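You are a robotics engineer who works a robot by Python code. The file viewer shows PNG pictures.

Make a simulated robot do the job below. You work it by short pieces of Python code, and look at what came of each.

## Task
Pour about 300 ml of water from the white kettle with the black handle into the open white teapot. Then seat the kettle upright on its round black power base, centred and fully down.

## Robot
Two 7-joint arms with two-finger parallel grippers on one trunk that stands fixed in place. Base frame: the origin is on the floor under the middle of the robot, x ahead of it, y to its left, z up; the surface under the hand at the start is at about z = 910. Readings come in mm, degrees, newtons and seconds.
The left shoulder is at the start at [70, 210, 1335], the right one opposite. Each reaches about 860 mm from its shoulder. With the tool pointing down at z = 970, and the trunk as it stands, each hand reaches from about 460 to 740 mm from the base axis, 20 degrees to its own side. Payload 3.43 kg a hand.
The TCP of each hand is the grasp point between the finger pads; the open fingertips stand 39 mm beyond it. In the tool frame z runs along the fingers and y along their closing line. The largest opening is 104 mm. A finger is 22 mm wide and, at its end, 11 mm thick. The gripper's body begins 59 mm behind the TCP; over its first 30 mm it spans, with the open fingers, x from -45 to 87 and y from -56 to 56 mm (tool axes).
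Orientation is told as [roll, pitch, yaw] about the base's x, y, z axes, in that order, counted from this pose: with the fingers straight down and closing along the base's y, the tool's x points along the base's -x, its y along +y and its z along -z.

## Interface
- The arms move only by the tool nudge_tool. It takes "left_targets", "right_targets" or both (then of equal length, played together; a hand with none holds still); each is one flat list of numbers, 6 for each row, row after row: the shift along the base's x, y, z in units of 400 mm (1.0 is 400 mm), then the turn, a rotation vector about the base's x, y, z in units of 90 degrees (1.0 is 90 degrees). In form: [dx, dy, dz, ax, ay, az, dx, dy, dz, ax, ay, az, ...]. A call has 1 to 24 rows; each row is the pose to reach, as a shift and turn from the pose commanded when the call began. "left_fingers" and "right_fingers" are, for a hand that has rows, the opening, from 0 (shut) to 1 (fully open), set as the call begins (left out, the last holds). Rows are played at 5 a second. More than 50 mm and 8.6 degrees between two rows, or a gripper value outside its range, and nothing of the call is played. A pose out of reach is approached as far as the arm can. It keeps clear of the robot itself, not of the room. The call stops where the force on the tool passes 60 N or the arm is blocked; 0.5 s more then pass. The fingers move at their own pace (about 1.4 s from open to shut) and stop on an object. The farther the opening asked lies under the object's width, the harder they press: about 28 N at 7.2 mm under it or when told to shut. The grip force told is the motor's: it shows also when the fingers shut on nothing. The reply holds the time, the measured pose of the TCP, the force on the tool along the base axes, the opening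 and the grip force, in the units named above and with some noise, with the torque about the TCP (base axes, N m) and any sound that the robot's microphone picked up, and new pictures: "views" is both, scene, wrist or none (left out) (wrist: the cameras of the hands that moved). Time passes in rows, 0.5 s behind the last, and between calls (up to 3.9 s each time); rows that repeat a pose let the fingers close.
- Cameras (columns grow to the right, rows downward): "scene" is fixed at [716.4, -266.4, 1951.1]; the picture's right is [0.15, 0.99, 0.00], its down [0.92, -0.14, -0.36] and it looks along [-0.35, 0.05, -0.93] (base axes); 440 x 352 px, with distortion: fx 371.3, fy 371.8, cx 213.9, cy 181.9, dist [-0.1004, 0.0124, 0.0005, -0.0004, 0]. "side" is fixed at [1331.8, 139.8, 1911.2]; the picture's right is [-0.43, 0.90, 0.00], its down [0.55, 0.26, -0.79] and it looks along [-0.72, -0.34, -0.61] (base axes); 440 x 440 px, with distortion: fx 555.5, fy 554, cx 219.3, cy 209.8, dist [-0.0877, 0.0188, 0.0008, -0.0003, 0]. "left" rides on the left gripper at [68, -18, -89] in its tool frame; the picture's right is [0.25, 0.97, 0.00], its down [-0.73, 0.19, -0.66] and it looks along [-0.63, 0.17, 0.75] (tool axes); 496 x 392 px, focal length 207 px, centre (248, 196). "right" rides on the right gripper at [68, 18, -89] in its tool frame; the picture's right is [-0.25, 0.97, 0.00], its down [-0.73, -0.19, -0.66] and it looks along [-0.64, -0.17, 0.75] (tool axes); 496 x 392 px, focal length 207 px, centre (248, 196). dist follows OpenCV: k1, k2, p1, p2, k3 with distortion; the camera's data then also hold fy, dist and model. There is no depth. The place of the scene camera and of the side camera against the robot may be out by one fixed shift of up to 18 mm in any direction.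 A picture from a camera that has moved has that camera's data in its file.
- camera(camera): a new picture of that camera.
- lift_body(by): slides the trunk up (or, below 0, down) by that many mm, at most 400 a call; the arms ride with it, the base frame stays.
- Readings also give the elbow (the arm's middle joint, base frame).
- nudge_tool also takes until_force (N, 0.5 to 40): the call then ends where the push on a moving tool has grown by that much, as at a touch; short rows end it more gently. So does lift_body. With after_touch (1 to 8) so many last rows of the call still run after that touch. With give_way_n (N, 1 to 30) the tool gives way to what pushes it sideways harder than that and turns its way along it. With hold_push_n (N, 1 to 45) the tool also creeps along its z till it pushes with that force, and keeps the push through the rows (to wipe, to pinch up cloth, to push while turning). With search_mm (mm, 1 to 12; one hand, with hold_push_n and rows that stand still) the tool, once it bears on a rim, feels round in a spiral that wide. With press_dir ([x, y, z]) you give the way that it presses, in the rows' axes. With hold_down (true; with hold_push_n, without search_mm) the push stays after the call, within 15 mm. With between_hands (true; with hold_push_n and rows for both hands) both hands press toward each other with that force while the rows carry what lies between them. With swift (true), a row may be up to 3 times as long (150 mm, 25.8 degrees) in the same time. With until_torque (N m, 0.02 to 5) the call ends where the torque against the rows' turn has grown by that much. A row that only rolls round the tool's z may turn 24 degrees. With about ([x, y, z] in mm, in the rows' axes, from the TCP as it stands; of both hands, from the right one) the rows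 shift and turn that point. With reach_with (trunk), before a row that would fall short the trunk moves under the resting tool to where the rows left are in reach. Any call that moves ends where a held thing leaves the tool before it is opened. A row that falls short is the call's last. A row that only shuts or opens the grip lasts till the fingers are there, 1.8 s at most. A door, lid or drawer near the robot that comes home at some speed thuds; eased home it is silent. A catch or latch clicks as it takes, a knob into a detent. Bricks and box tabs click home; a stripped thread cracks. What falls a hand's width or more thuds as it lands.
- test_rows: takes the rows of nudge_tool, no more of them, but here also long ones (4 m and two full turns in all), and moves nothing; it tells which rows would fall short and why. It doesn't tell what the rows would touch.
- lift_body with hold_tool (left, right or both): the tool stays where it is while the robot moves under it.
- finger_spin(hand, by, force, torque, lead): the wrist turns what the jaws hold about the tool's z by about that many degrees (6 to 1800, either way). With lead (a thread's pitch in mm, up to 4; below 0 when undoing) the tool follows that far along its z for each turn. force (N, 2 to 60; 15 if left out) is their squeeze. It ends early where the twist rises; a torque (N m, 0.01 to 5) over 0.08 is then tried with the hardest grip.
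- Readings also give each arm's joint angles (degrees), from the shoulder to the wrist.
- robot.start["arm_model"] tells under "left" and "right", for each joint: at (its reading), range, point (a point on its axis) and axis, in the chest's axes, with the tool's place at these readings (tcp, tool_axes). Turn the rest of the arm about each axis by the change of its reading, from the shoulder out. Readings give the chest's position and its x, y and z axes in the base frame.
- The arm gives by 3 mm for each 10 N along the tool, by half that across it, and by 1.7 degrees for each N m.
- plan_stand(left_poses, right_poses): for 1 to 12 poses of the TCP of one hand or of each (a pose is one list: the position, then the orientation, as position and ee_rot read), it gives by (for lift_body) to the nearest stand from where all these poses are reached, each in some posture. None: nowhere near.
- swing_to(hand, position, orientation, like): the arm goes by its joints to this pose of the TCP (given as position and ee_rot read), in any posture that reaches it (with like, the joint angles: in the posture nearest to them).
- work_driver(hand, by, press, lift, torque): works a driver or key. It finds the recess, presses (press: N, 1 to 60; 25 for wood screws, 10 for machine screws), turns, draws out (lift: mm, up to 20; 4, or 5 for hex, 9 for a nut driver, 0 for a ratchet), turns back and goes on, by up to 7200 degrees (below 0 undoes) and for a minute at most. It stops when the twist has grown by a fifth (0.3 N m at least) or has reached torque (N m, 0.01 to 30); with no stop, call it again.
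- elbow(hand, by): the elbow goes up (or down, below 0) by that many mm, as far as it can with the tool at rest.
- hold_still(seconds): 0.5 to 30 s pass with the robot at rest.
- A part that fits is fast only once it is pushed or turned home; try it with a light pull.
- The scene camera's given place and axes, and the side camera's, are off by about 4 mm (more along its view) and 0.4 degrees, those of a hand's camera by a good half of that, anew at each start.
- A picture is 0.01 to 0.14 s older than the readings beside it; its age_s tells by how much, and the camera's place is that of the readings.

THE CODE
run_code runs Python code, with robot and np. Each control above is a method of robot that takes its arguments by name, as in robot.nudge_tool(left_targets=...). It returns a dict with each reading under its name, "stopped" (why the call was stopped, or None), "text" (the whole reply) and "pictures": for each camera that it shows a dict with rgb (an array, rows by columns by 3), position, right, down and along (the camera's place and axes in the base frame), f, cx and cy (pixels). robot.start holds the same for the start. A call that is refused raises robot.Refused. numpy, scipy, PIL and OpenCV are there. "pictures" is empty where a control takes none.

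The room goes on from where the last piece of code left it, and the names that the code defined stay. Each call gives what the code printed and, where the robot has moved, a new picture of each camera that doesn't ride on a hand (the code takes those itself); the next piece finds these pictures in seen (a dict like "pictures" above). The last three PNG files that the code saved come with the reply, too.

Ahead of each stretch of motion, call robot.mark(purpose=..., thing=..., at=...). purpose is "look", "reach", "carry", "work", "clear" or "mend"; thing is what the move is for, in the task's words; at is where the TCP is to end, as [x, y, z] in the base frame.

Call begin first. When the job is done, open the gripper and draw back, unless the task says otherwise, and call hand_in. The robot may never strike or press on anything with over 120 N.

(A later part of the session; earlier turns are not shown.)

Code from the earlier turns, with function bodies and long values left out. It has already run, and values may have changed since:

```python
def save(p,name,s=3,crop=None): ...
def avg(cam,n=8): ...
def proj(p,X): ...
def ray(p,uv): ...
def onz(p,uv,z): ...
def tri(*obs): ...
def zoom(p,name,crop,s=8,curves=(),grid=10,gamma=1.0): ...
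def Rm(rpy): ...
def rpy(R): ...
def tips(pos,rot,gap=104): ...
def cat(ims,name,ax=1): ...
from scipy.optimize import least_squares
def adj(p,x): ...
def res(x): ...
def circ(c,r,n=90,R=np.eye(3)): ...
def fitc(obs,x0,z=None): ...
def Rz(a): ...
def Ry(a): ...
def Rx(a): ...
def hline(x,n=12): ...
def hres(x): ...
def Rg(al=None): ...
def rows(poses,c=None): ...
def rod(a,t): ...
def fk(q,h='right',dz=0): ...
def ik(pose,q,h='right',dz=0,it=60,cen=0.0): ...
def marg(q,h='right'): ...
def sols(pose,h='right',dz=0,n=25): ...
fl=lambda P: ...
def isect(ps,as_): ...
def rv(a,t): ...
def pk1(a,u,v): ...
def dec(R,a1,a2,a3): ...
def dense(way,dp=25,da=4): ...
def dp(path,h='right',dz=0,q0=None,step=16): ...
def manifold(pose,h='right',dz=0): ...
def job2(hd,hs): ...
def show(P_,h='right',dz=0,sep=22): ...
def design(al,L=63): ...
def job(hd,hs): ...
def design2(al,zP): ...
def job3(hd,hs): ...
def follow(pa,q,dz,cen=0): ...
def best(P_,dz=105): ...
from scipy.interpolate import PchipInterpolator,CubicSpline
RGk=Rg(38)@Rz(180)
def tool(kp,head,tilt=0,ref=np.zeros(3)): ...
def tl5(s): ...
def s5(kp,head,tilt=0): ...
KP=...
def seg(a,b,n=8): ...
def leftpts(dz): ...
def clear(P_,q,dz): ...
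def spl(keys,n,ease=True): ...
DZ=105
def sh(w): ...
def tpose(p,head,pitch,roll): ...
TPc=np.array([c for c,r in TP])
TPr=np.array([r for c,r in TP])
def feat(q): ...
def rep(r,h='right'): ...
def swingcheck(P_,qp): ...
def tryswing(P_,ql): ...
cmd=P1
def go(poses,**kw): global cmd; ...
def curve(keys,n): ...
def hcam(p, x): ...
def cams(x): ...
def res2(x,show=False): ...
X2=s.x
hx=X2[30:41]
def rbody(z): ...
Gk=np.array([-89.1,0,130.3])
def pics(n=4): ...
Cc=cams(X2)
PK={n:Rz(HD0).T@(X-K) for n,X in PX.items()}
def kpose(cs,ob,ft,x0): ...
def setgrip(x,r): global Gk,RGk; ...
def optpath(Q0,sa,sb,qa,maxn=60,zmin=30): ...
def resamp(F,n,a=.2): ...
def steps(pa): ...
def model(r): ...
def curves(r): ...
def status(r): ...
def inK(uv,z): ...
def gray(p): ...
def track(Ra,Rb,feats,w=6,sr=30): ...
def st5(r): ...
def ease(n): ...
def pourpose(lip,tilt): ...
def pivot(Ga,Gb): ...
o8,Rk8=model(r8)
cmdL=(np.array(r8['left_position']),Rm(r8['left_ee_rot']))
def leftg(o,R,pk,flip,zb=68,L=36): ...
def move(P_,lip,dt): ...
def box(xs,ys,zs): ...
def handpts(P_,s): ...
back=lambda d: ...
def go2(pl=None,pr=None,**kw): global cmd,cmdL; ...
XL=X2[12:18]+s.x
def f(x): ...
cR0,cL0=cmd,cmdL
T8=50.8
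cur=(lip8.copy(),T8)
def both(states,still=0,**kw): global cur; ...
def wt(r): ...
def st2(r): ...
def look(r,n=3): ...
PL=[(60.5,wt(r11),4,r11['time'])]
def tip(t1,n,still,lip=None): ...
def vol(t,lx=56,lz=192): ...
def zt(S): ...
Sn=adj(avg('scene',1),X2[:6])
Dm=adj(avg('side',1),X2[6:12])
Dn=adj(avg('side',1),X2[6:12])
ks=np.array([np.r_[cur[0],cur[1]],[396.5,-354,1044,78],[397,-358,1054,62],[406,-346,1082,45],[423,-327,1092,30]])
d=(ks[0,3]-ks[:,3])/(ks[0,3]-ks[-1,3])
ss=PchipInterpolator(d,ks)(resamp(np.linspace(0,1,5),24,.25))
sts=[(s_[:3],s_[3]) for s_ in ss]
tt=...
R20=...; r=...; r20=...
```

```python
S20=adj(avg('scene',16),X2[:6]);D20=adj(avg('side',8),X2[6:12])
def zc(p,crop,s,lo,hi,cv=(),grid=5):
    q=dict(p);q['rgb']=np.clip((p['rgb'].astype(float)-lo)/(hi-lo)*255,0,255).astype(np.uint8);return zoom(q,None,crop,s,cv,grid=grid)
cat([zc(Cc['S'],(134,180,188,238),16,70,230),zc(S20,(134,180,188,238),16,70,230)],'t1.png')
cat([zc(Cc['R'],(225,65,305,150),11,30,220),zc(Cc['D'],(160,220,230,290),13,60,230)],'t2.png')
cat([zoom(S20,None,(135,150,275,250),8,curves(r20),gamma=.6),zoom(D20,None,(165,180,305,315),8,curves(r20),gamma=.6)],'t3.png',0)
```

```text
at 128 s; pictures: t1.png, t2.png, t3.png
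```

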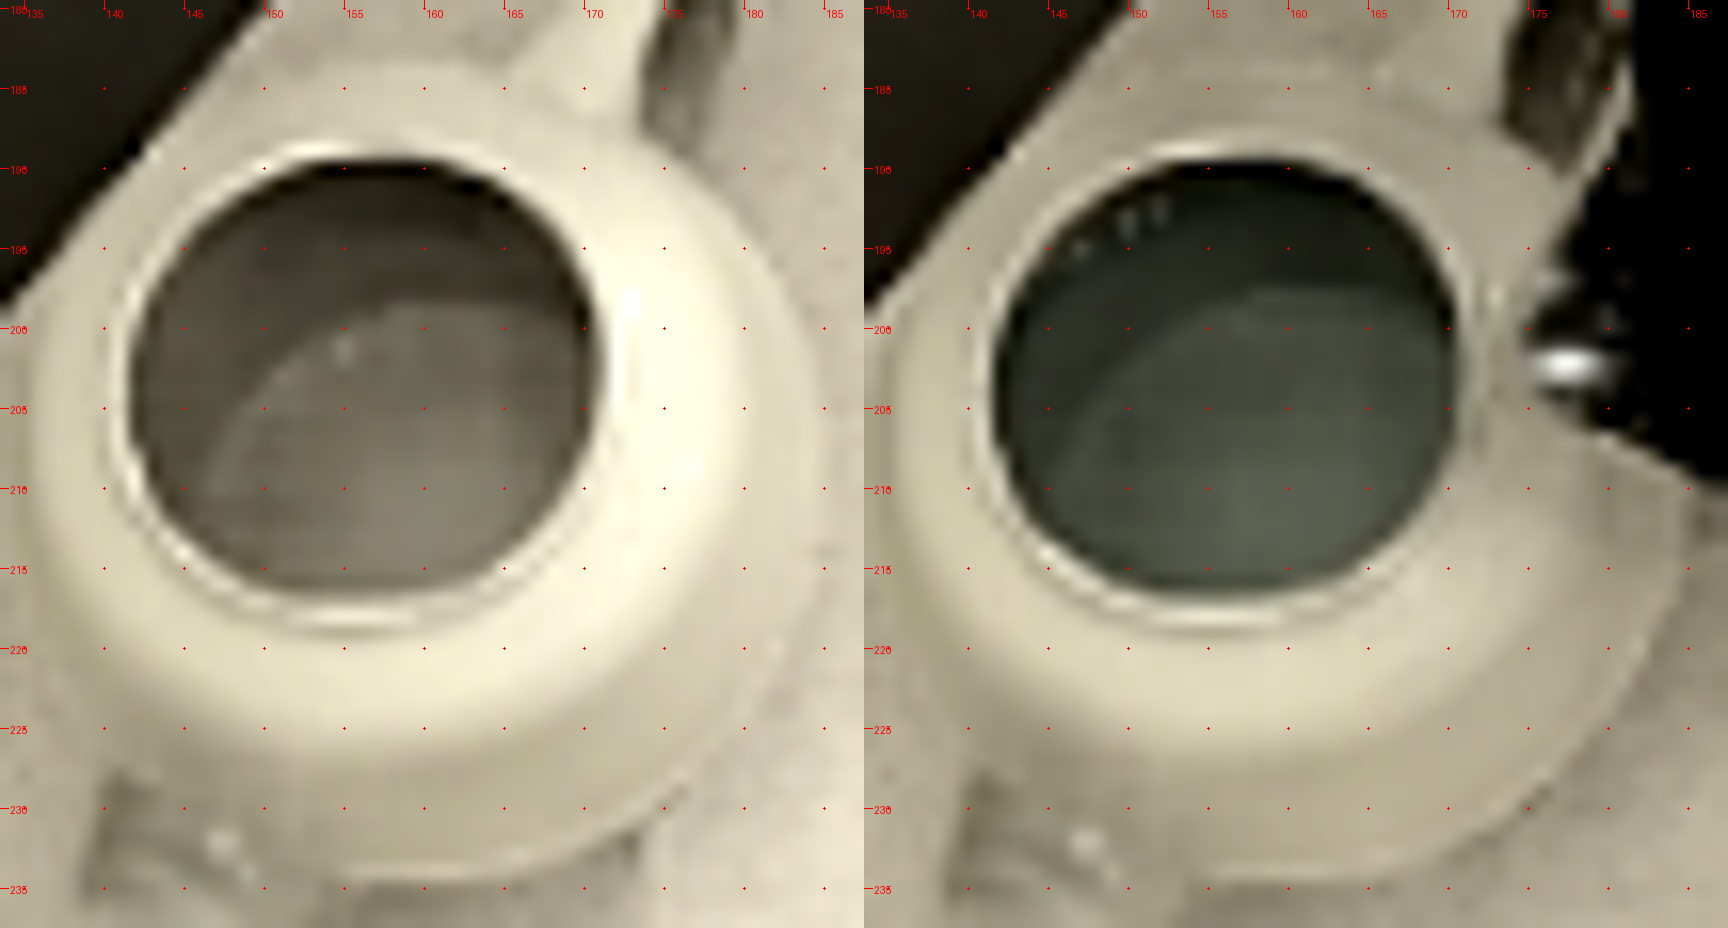

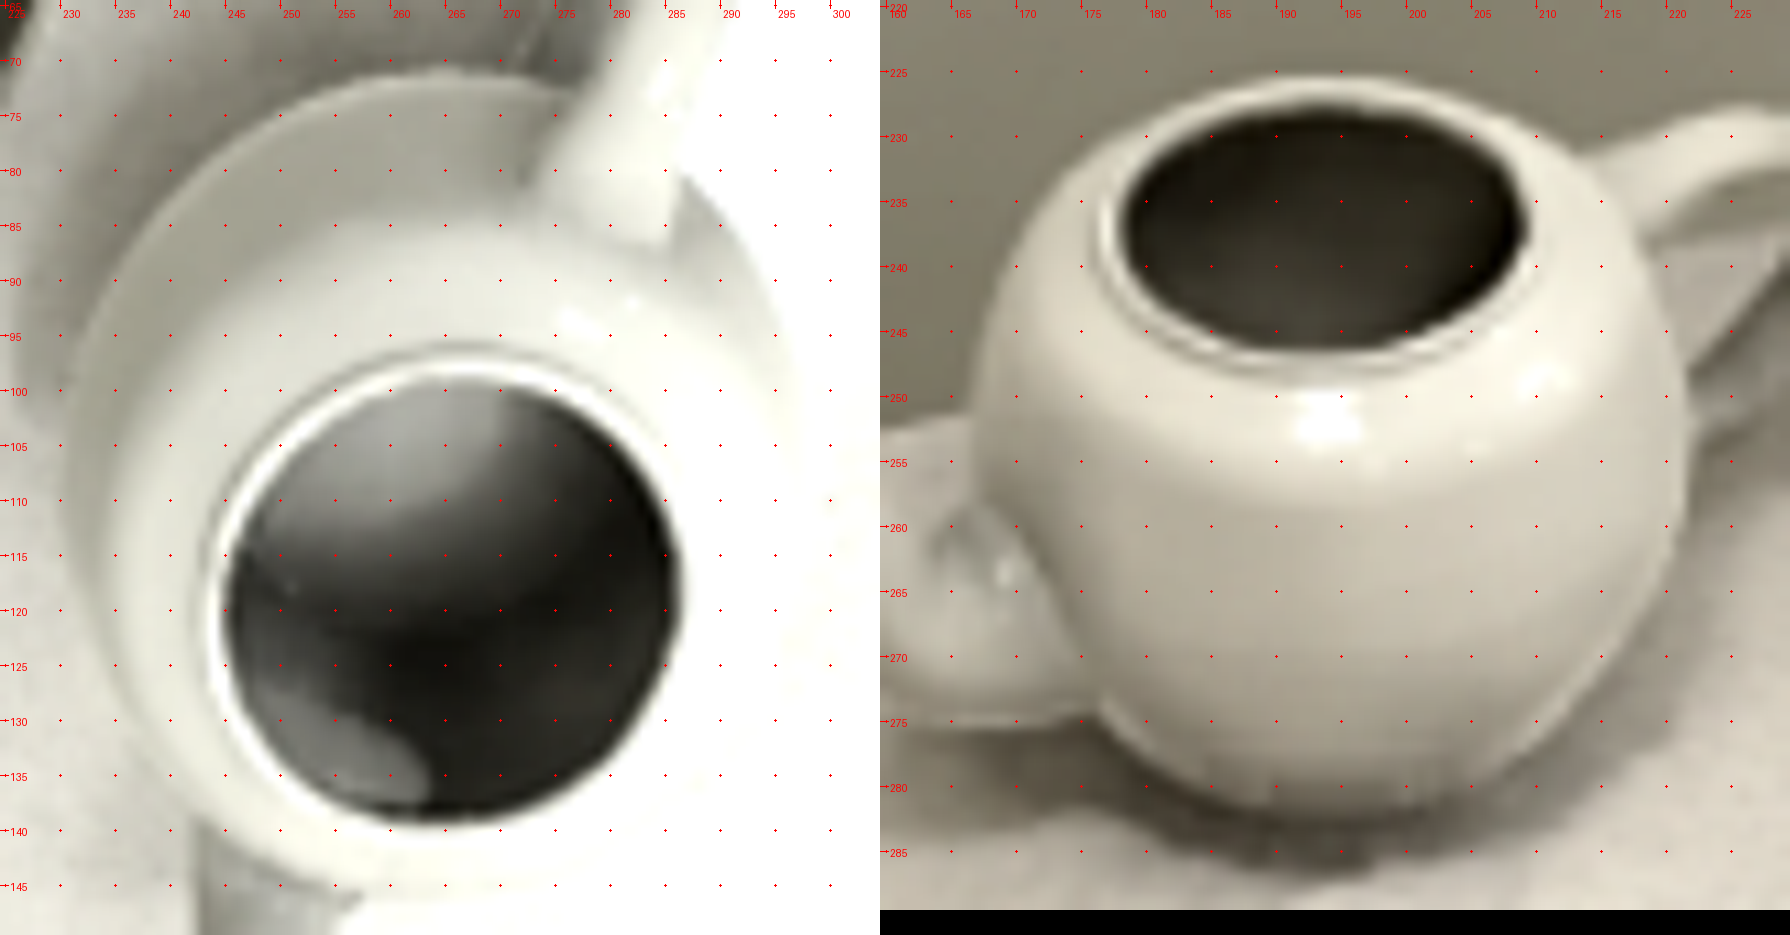

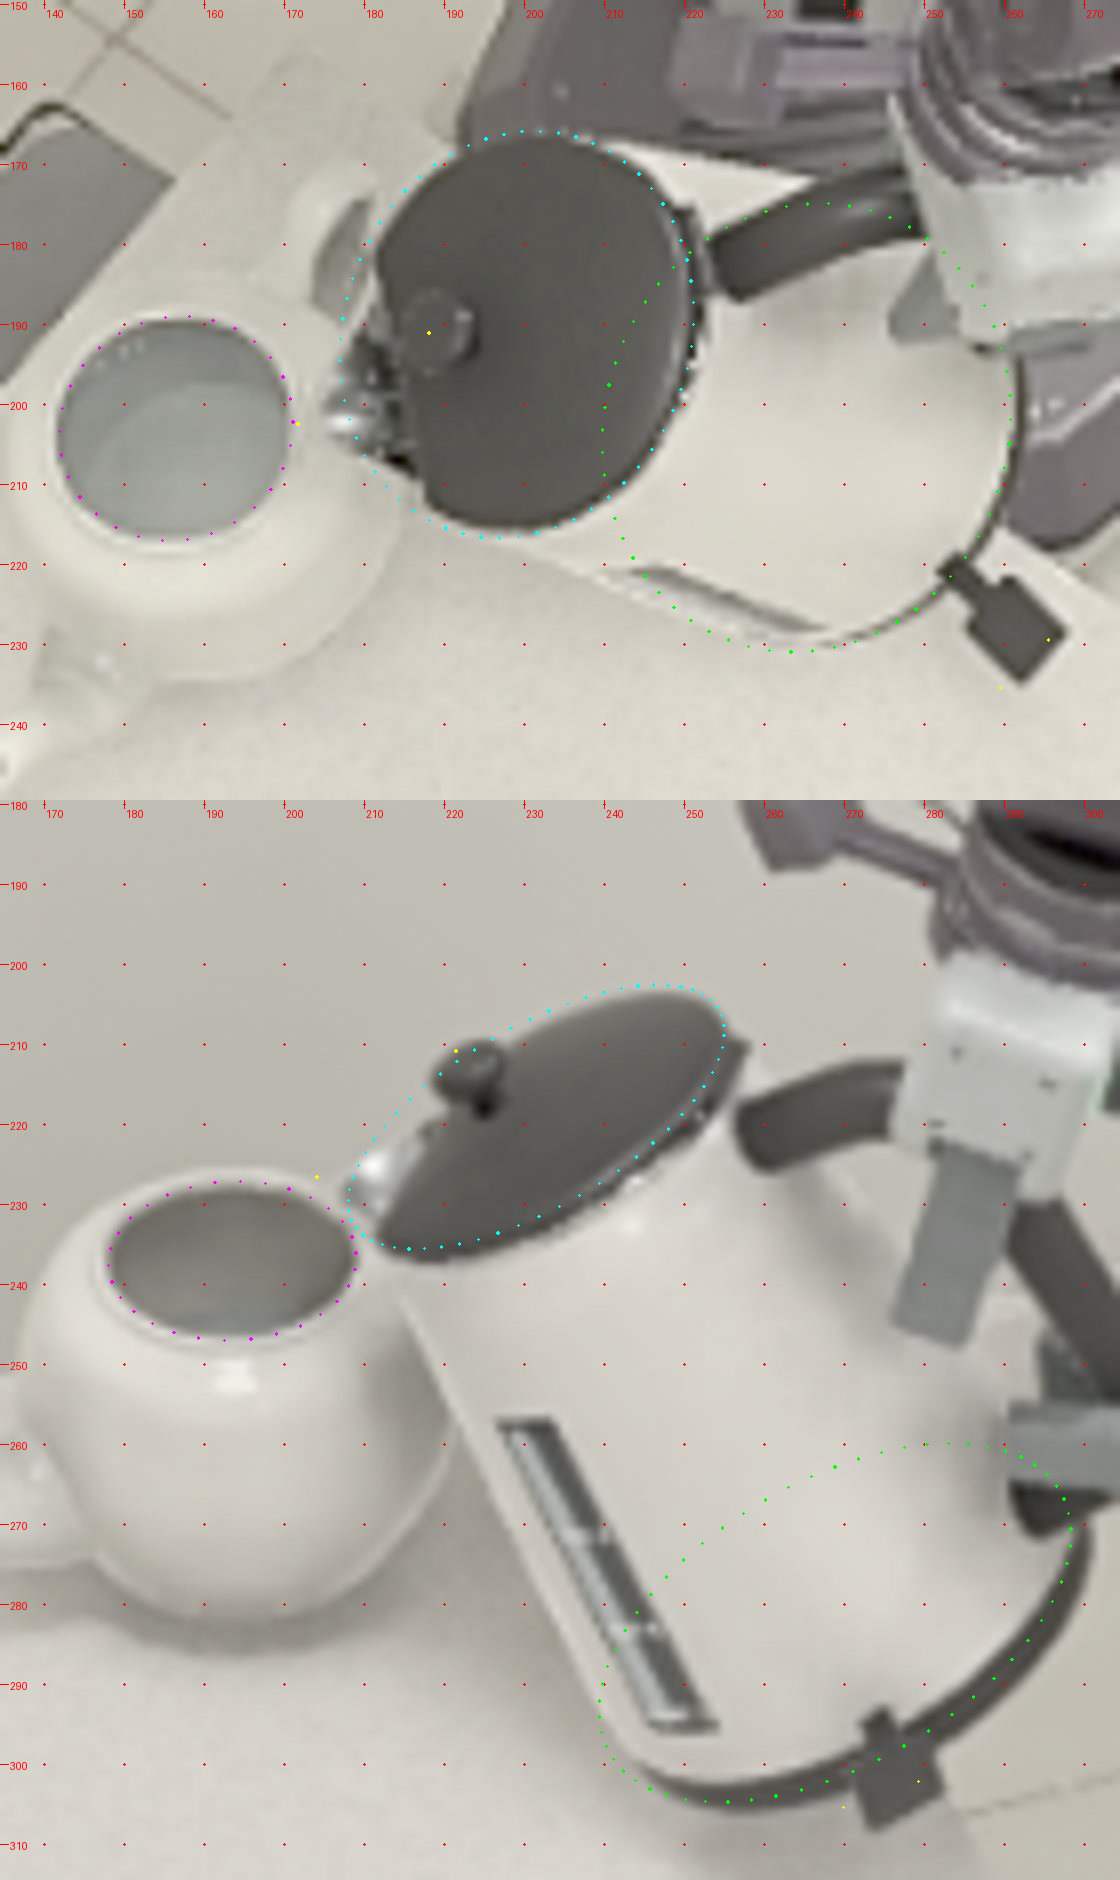

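```python
from scipy.ndimage import map_coordinates
ts=dict(D=[(166.3,252),(168,243),(171.5,235.5),(176,230.5),(218,238),(221,246),(222,255),(220,265),(215,273),(208,279),(200,281.8),(193,282.3),(185,280.5),(178,276)],
 S=[(135.2,208),(184.9,210),(178,191.7),(183,200),(160,234.6),(175.5,230),(182,221.5),(158,183.2)],
 R=[(266,70.6),(250,74),(240,81),(233,92),(231,115),(236,131),(245,141),(255,144.8),(290,84),(295,94)])
zk=np.array([0,15,35,57,80,100,112.]);zs=np.linspace(0,112,150)
def f(x):
    rr=CubicSpline(zk,x[2:])(zs);o_=[]
    for k,l in ts.items():
        for uv in l:
            d=ray(Cc[k],uv);X=Cc[k]['position']+np.outer((zs+910.7-Cc[k]['position'][2])/d[2],d);o_.append((np.linalg.norm(X[:,:2]-x[:2],axis=1)-rr).min())
    return np.r_[o_,np.diff(CubicSpline(zk,x[2:])(np.linspace(0,95,8)),3)*.7]
s=least_squares(f,[396,-373.5,44,55,65,69,66,55,43]);print(s.x.round(1),s.fun.round(1));prof=CubicSpline(zk,s.x[2:]);TC=s.x[:2]
def edge(p,z):
    g_=p['rgb'].astype(float).mean(2);o_=[]
    for a in np.radians(np.arange(165,245,5)):
        rr=np.arange(30,62,.1);X=np.c_[TC[0]+rr*np.cos(a),TC[1]+rr*np.sin(a),z+0*rr];uv=proj(p,X);v=map_coordinates(g_,[uv[:,1],uv[:,0]],order=3);dv=-np.gradient(v);i=dv.argmax();w=np.clip(dv-.3*dv[i],0,None)*(np.abs(rr-rr[i])<4);o_.append((w*rr).sum()/w.sum())
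    return np.array(o_)
for zf in(915,918):
    e0,e1=edge(Cc['S'],zf),edge(S20,zf);print(zf,e0.round(1),(e1-e0).round(1))
    a=np.radians(np.arange(165,245,5));hv=np.c_[TC[0]+47*np.cos(a),TC[1]+47*np.sin(a)]-S20['position'][:2];th=np.arctan(np.linalg.norm(hv,axis=1)/(S20['position'][2]-zf));kk=(np.tan(th)-np.tan(np.arcsin(np.sin(th)/1.333)))*((hv/np.linalg.norm(hv,axis=1)[:,None])*np.c_[np.cos(a),np.sin(a)]).sum(1)
    dep=np.median((e1-e0)/kk);print('depth',dep,((e1-e0)/kk).round())
    for wall in(3,4.5):
        V=lambda z1:np.trapezoid(np.pi*(prof(np.linspace(zf-910.7,z1,50))-wall)**2,np.linspace(zf-910.7,z1,50))/1000
        zz=np.linspace(10,70,300);lv=[zz[np.abs([np.linalg.norm(onz(S20,uv,910.7+z)[:2]-TC)-(prof(z)-wall-.7) for z in zz]).argmin()] for uv in((147,195),(150,193.3),(152,192.5))]
        print('  wall',wall,'V refraction',round(V(zf-910.7+dep)),'line',np.round(lv,1),round(V(np.mean(lv))))
```

```text
[ 396.9 -373.1   45.3   57.7   67.3   69.4   66.5   60.7   52.4] [ 1.7  0.9  0.2 -0.   0.1  1.4  1.1  0.6  0.7  1.6  0.2 -0.3 -0.5 -2.2 -3.4 -0.3  0.2 -0.4 -0.9  1.5 -0.  -0.8 -0.8 -0.1  1.1  1.1 -0.3  1.1  1.4 -0.8 -1.8 -2.2 -0.1  0.4  0.8  0.6 -0.1]
915 [48.6 48.3 48.5 49.2 50.  49.9 49.9 48.9 50.3 50.6 50.3 50.1 50.  50.6 50.1 61.6] [ 2.8  3.2  3.1  2.9  3.1  2.4  2.9  4.2  2.7  2.3  2.6  3.6  2.4  2.4  2.  -0.1]
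depth 28.5582054253953 [34. 36. 33. 31. 32. 24. 30. 42. 27. 24. 27. 39. 27. 27. 24. -1.]
  wall 3 V refraction 287 line [36.1 34.7 33.9] 313
  wall 4.5 V refraction 272 line [38.5 37.1 36.1] 326
918 [47.6 47.3 47.6 48.2 49.  48.7 48.9 47.8 49.1 49.6 49.2 49.1 48.9 49.6 49.1 61.4] [ 2.9  3.2  3.   2.9  3.1  2.3  3.   4.2  2.8  2.3  2.7  3.4  2.6  2.3  2.2 -0. ]
depth 29.116376639997316 [34. 36. 33. 31. 32. 23. 30. 42. 28. 23. 28. 37. 29. 27. 27. -1.]
  wall 3 V refraction 311 line [36.1 34.7 33.9] 291
  wall 4.5 V refraction 296 line [38.5 37.1 36.1] 306
at 128 s; pictures: none, as the robot has not moved
```

```python
wf20=dict(h1=dict(R=(130,31.5)),p1=dict(R=(164,161.5)),p2=dict(R=(177,177.3)),ht=dict(R=(202,17.5)))
ff20=dict(knob=dict(S=(188.5,190.8),D=(222.7,212.7)),sw1=dict(S=(267.8,228.5),D=(282.7,303.5)),sw2=dict(S=(262,235),D=(273.7,308.3)))
ft20=dict(R=[(291,156.3),(300,150),(310,139.5),(318,127)],S=[(262.7,203),(260,216),(247,227.3)],D=[(258,305.7),(268,304.3),(285,297),(295,287),(300.6,274)])
o,R=model(r20);x0=np.r_[o,-86,31,-1];cs=dict(S=S20,D=D20,R=R20)
for ob,ft in((ff20,{k:ft20[k] for k in'SD'}),(wf20,{'R':ft20['R']}),({**wf20,**ff20},ft20)):
    x,e=kpose(cs,ob,ft,x0);print(x.round(1),np.abs(e).max());setgrip(x,r20);o,R=model(r20);print('foot edge',(o+R@[78,0,0]).round(1))
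G20=(Gk.copy(),RGk.copy())
robot.mark(purpose='mend',thing='white kettle with the black handle',at=[float(v) for v in (cmd[0]-[0,0,16]).round()])
dzs=[4,8,11,13,14.5,16,17.5,19,20.5,22]
r=go2([(cmdL[0]-[0,0,d],cmdL[1]) for d in dzs],[(cmd[0]-[0,0,d],cmd[1]) for d in dzs],until_force=4);st2(r);r21=r
```

```text
[ 406.7 -157.1  961.7  -86.2   31.2   -1.6] 1.6
grip [-105.1   -1.1  134.1] [ 0.6 11.   1.8]
foot edge [ 411.1 -223.7  921.3]
[ 408.5 -159.2  964.   -86.2   31.4   -1.5] 1.2
grip [-106.3   -2.3  130.5] [ 0.5 10.8  1.7]
foot edge [ 412.9 -225.6  923.4]
[ 408.7 -158.2  963.4  -86.2   31.8   -1.5] 1.9
grip [-106.6   -2.6  130.9] [ 0.5 10.4  1.7]
foot edge [ 413.1 -224.3  922.3]
lip [ 424.4 -325.4 1070.5] foot [ 409.5 -157.8  949.7] hd,tilt,roll [-86.2  31.9  -1.1] F [1.5, -3.2, -12.1] None [0.2, 0.06, -0.02] stopped in row 8 (right hand): the force on the tool changed by as much as was asked; the commanded pose now lies on the row's line, as far along as the tool got 130.1
   left [-0.9, 3.4, 2.2] None [-0.09, -0.08, -0.02] 23.4 24.0 W None ["stopped in row 8 (right hand): the force on the tool changed by as much as was asked; the commanded pose now lies on the row's line, as far along as the tool got"]
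at 130 s; pictures: scene, side
```

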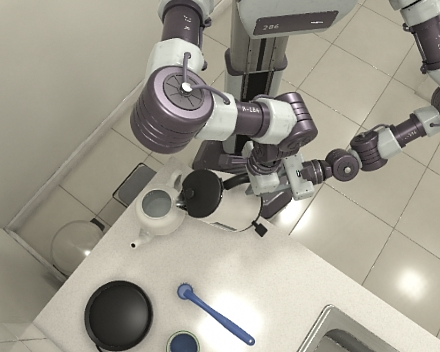

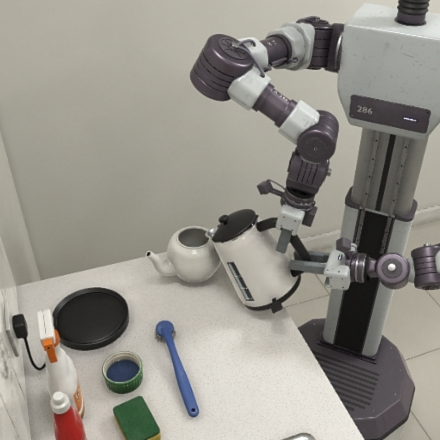

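```python
dzs=[2,3.5,3.5,3.5,3.5]
r=go2([(cmdL[0]-[0,0,d],cmdL[1]) for d in dzs],[(cmd[0]-[0,0,d],cmd[1]) for d in dzs]);st2(r);r22=r
print(np.array(r['left_position'])-r20['left_position'],np.array(r['right_position'])-r20['right_position'])
```

```text
lip [ 424.2 -324.  1069.5] foot [ 408.9 -157.1  947.8] hd,tilt,roll [-86.3  31.6  -1.3] F [-0.4, -2.5, -7.1] [-0.56, -1.56, -7.09] [-0.04, 0.02, 0.01] None 131.3
   left [0.6, 3.1, 4.7] [1.02, 2.85, 4.09] [-0.2, 0.04, 0.02] 23.4 24.0 W 3.0 []
[ -0.3  -1.  -15.7] [ -0.1   1.6 -15.7]
at 131 s; pictures: scene, side
```

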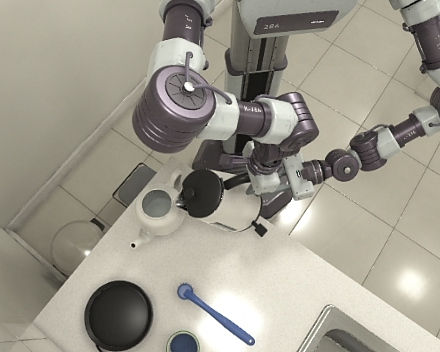

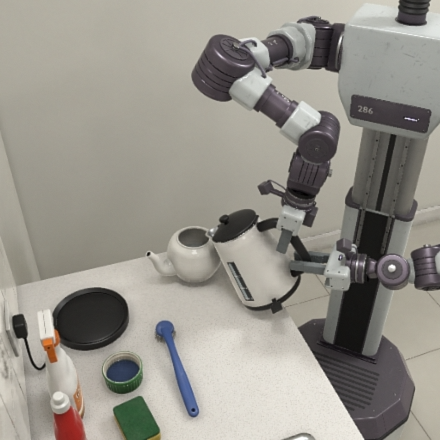

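```python
def design3(al,L=62.5):
    Hk=hline(hx,200);Hk=Hk[(Hk[:,2]>150)&(Hk[:,0]<-80)];R=Rg(al)@Rz(180);T=Hk+R@[10.3,0,L];gap=-T[:,0]-np.sqrt(rbody(T[:,2])**2-144)-.8;i=np.abs(gap).argmin()
    return Hk[i],Hk[i]+R@[0,0,L-23],T[i]
Pn,Gn,Tn=design3(65);print(Pn,Gn,Tn)
al0=np.degrees(np.arctan2(-RGk[2,2],RGk[0,2]));pR=np.array(r22['right_position']);RR=Rm(r22['right_ee_rot'])
dt=RGk.T@(np.r_[Gn[0],Gk[1],Gn[2]]-Gk);dt[1]=0;fwt=RGk.T@[1,0,0];fwt[1]=0
Rn=RR@Ry(-(65-al0));zk_=RGk@Ry(-(65-al0))[:,2]
if np.degrees(np.arctan2(-zk_[2],zk_[0]))<al0: Rn=RR@Ry(65-al0)
gn=(pR+RR@dt,Rn);fw=RR@fwt;print(al0,dt.round(1),gn[0].round(1),rpy(RR).round(1),rpy(Rn).round(1),Rn[:,2].round(2),RR[:,2].round(2))
RGn=RGk@RR.T@Rn;Gnn=Gk+RGk@dt;print(np.degrees(np.arctan2(-RGn[2,2],RGn[0,2])))
pa=curve([cmd,(gn[0]-fw*5,Rn)],6)
o22,Rk22=model(r22);Hw=hline(hx,40)@Rk22.T+o22
for p,R in pa+[gn]:
    Ht=(Hw-p)@R;k=np.abs(Ht[:,0])<25;print('palm gap',(Ht[k,2].min()-11+59).round(1),end=' ')
# reach of the way on to the base with the new grip
Gs=(Gk,RGk);Gk,RGk=Gnn,RGn
B=np.array([656.2,-516.5,922])
keys=[s5(o22+[0,0,25],-86,30),s5([520,-230,985],-65,18),s5([610,-380,985],-50,6),s5(B+[0,0,45],-42),s5(B,-42)]
print(robot.test_rows(right_targets=rows([gn]+[tl5(k) for k in keys]))['text'])
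ss=spl([s5(o22,-86,31.6)]+keys,24,False);f_=follow([gn]+[tl5(s_) for s_ in ss],r22['right_joint angles'],DZ,.1)
for q in f_[::2]: print(q.round(),feat(q[:7])[:10].round())
Gk,RGk=Gs
```

```text
[-101.16250887    0.          176.50917732] [-84.46908753   0.         140.71001974] [-65.41389731   0.         124.21790873]
48.41794560277282 [23.1  0.   7.3] [ 410.2 -158.8 1111.9] [-0.3 10.  95.4] [-0.3 -6.6 95.5] [-0.01  0.11 -0.99] [ 0.02 -0.17 -0.98]
65.00299873847435
palm gap 12.0 palm gap 10.8 palm gap 9.9 palm gap 9.7 palm gap 9.9 palm gap 10.1 palm gap 8.0 every row is in reach
[  99.   35. -118.  122.  -60.   -4.   78.    0.] [ 424. -324. 1070.  -86.   32.   -1.   42.  172.   86.   -3.]
[ 104.   33. -117.  125.  -64.   -2.   83.    0.] [ 425. -322. 1108.  -85.   29.   -0.   55.  177.   63.   30.]
[ 106.   30. -119.  119.  -65.    1.   75.    0.] [ 470. -328. 1124.  -80.   25.   -0.   50.  146.   61.   41.]
[ 107.   28. -122.  111.  -65.    3.   60.    0.] [ 533. -340. 1135.  -71.   21.   -0.   45.   97.   76.   47.]
[ 107.   27. -125.  105.  -65.    3.   48.    0.] [ 581. -353. 1144.  -64.   18.    0.   43.   56.   94.   51.]
[ 107.   28. -126.  102.  -66.    0.   40.    0.] [ 612. -374. 1153.  -60.   14.    0.   41.   30.  113.   57.]
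[ 107.   31. -127.   99.  -66.   -3.   30.    0.] [ 639. -403. 1161.  -56.   11.    0.   45.   35.  140.   63.]
[ 106.   35. -127.   96.  -66.   -7.   21.    0.] [ 661. -435. 1166.  -52.    8.    0.   51.   43.  172.   66.]
[ 104.   39. -126.   93.  -65.  -11.   10.    0.] [ 679. -468. 1167.  -49.    5.    0.   45.   42.  207.   66.]
[ 101.   45. -123.   88.  -63.  -14.   -3.    0.] [ 696. -511. 1166.  -46.    3.    0.   54.   44.  242.   65.]
[  97.   50. -119.   83.  -60.  -16.  -16.    0.] [ 710. -552. 1163.  -43.    1.    0.   59.   54.  247.   62.]
[  93.   52. -114.   80.  -59.  -17.  -22.    0.] [ 715. -569. 1158.  -42.    0.    0.   52.   51.  247.   57.]
[  85.   51. -111.   75.  -54.  -20.  -26.    0.] [ 715. -569. 1114.  -42.    0.    0.   52.   30.  247.   12.]
at 131 s; pictures: scene, side
```

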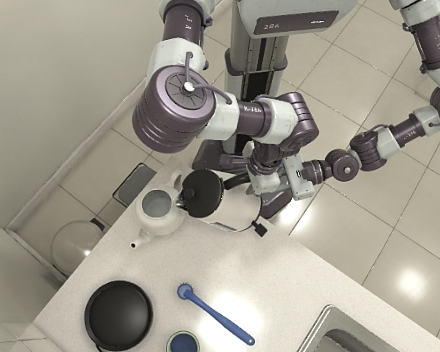

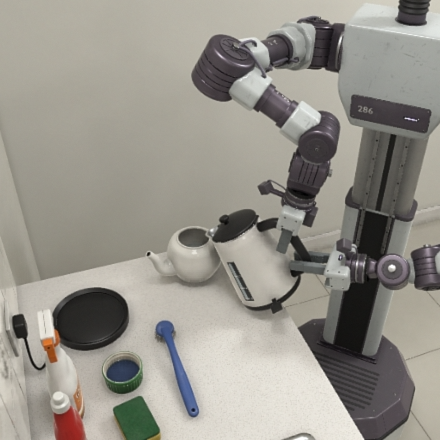

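```python
robot.mark(purpose='mend',thing="kettle's black handle",at=[float(v) for v in gn[0].round()])
r=go2(None,[cmd]+curve([cmd,(gn[0]-fw*1.5,Rn)],7),right_fingers=.30);st2(r);r23=r;print(r['right_position'],r['right_ee_rot'],np.array(r['left_position'])-r22['left_position'])
Gk,RGk=Gnn,RGn
S23,D23,R23=pics(3);o,R=model(r)
cat([zoom(R23,None,(0,0,496,300),2,[hline(hx)[::3]@R.T+o,circ(o+R@[0,0,2],78.2,90,R)],gamma=.7,grid=20),zoom(D23,None,(185,170,345,325),5,curves(r),gamma=.7,grid=20)],'u1.png')
```

```text
lip [ 424.1 -326.2 1016. ] foot [ 405.3 -131.8  946.9] hd,tilt,roll [-86.6  48.1  -2.2] F [-0.2, 0.0, -0.4] None [-0.02, 0.01, -0.03] None 135.1
   left [1.1, 2.8, 0.0] None [-0.13, -0.02, 0.01] 23.4 31.8 W None []
[409.3, -157.8, 1113.6] [-0.2, -6.5, 95.6] [-1.8  0.2 -2.6]
at 135 s; pictures: scene, side, u1.png
```

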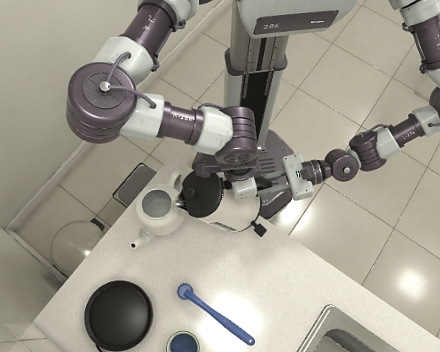

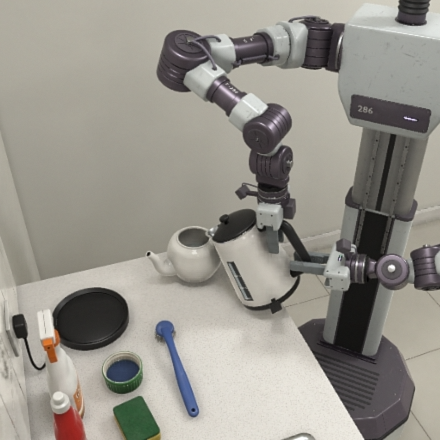

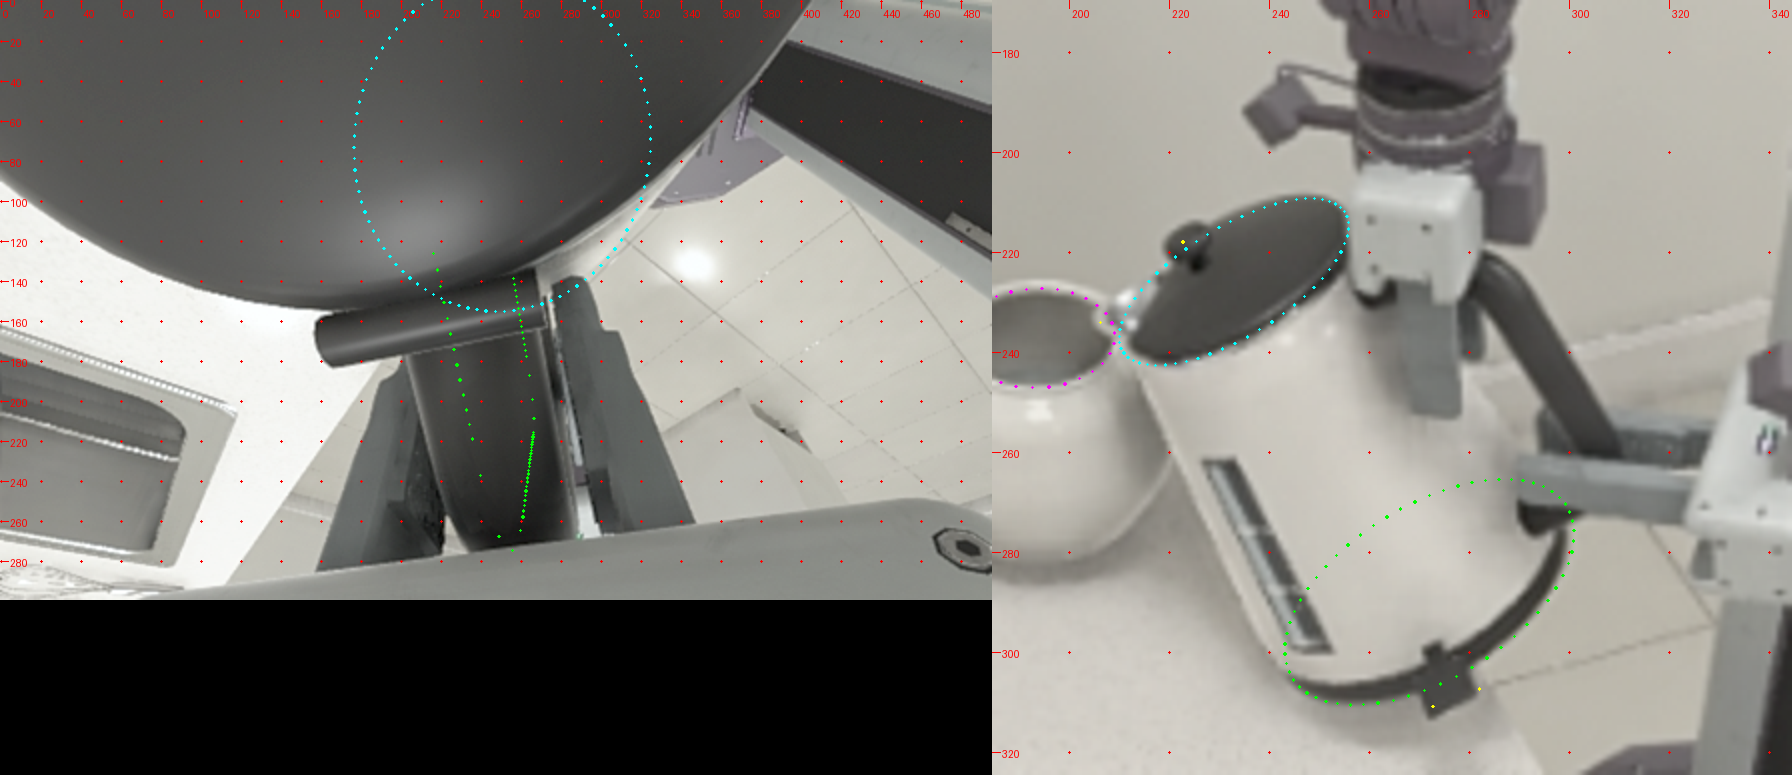

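```python
PK['h2b']=PK['h2']
cs=dict(S=S23,D=D23,R=R23)
cat([zoom(S23,None,(165,160,275,250),8,gamma=.6),zoom(D23,None,(195,195,305,320),8,gamma=.6)],'u2.png')
x,e=kpose(cs,dict(h1=dict(R=(165.5,183)),h2=dict(R=(272.5,162)),knob=dict(D=(223.3,217.5)),sw1=dict(D=(281,308.5)),sw2=dict(D=(272,313))),dict(D=[(258,310),(285,301),(299.3,279)]),np.r_[o,-86,31,-1]);print(x.round(1),e)
setgrip(x,r23);T=Gk+RGk@[10.3,0,23];print('tip',T.round(1),'gap',-T[0]-np.sqrt(rbody(T[2])**2-144)-.8,np.degrees(np.arctan2(-RGk[2,2],RGk[0,2])))
Hk=hline(hx,60);Ht=(Hk-Gk)@RGk;k=(np.abs(Ht[:,0])<11)&(Ht[:,2]<0);print('handle across pad',Ht[k][[0,-1]].round(1).tolist(),Hk[k][[0,-1]].round().tolist())
```

```text
[ 416.2 -153.7  951.9  -86.2   32.8    1.8] [ 1.   0.1 -1.1 -0.1 -0.8 -0.6 -0.7 -1.8 -1.  -2.9  1.2 -0.8  1.5]
grip [-84.5  -2.8 138.1] [-2.9 25.7  1. ]
tip [-65.1  -3.  122. ] gap -0.5065813936450809 63.69614743263582
handle across pad [[-10.3, -2.1, -41.7], [10.1, -1.2, -39.2]] [[-112.0, 0.0, 171.0], [-93.0, 0.0, 178.0]]
at 135 s; pictures: u2.png
```

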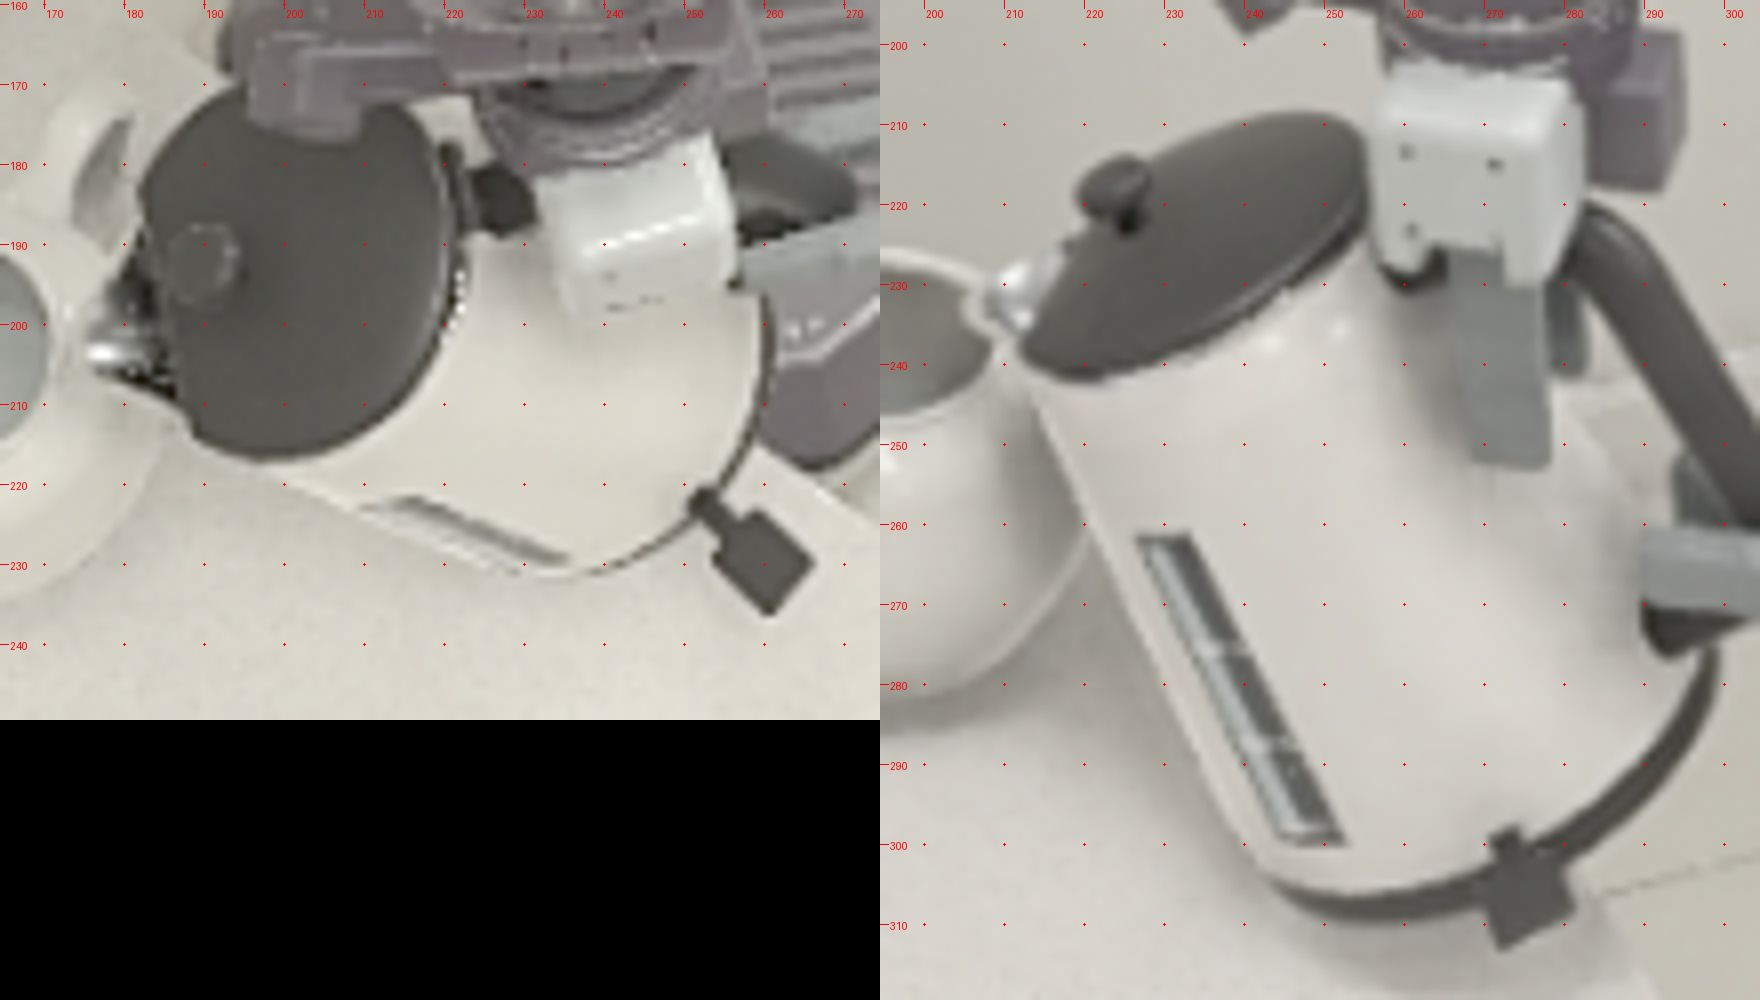

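```python
r=go2(None,[cmd],right_fingers=0.0);r24=r;print(r['right_finger_gap'],r['right_gripper_force'],r['right_mean force'],r['left_mean force'])
R24=hcam(avg('right',3),X2[18:24])
Gk=np.array([-84.8,-1.5,138.5]);RGk=Rg(64.3)@Rz(180);status(r)
s0=st5(r)
keys=[s0,s0+[3,2,28,0,-1],s5([470,-190,975],-76,21)]
pr=[cmd]*2+[(p+np.array([0,0,2.0])*min(1,(i+1)/3),R) for i,(p,R) in enumerate(tl5(s_) for s_ in spl(keys,11))]
e_=(cmdL[0]-cmdL[1][:,2]*130+[0,0,25],cmdL[1]);pl=[cmdL]+curve([cmdL,e_],12)
tt=robot.test_rows(left_targets=rows(pl,cmdL),right_targets=rows(pr))['text'];print(tt,steps(pr),pr[2][0]-cmd[0],rpy(pr[2][1])-rpy(cmd[1]))
if 20<r['right_finger_gap']<26 and tt=='every row is in reach':
    robot.mark(purpose='carry',thing='white kettle with the black handle',at=[float(v) for v in tool(B,-42)[0].round()])
    r=go2(pl,pr,left_fingers=.6);st2(r);r25=r
    S25,D25,R25=pics(4)
    cat([zoom(R24,None,(100,80,400,300),3,gamma=.7,grid=20),zoom(R25,None,(100,80,400,300),3,gamma=.7,grid=20)],'v1.png')
    cat([zoom(S25,None,(150,160,290,290),6,curves(r),gamma=.6),zoom(D25,None,(165,190,315,345),6,curves(r),gamma=.6)],'v2.png')
```

```text
23.8 28.2 [-0.7, -0.35, 0.22] [0.35, 1.96, 0.37]
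lip [ 427.1 -322.8 1070.5] foot [ 411.2 -154.7  950.5] hd,tilt,roll [-84.4  32.2   0.1] F [-0.8, -0.4, 0.3] [-0.7, -0.35, 0.22] [0.01, 0.03, -0.07] None 135.8
every row is in reach (np.float64(10.374911831288506), np.float64(2.681238704640065)) [-0.36490037  0.90134484  3.70754993] [0.29740243 0.11730894 0.0024956 ]
lip [ 502.2 -327.4 1125.4] foot [ 467.5 -189.1  975.2] hd,tilt,roll [-76.   21.1  -0.1] F [0.0, 1.0, -9.9] None [0.34, 0.13, 0.02] None 139.9
   left [-0.3, 0.5, 0.6] None [0.01, 0.03, -0.01] 63.0 23.8 W None []
at 140 s; pictures: scene, side, v1.png, v2.png
```

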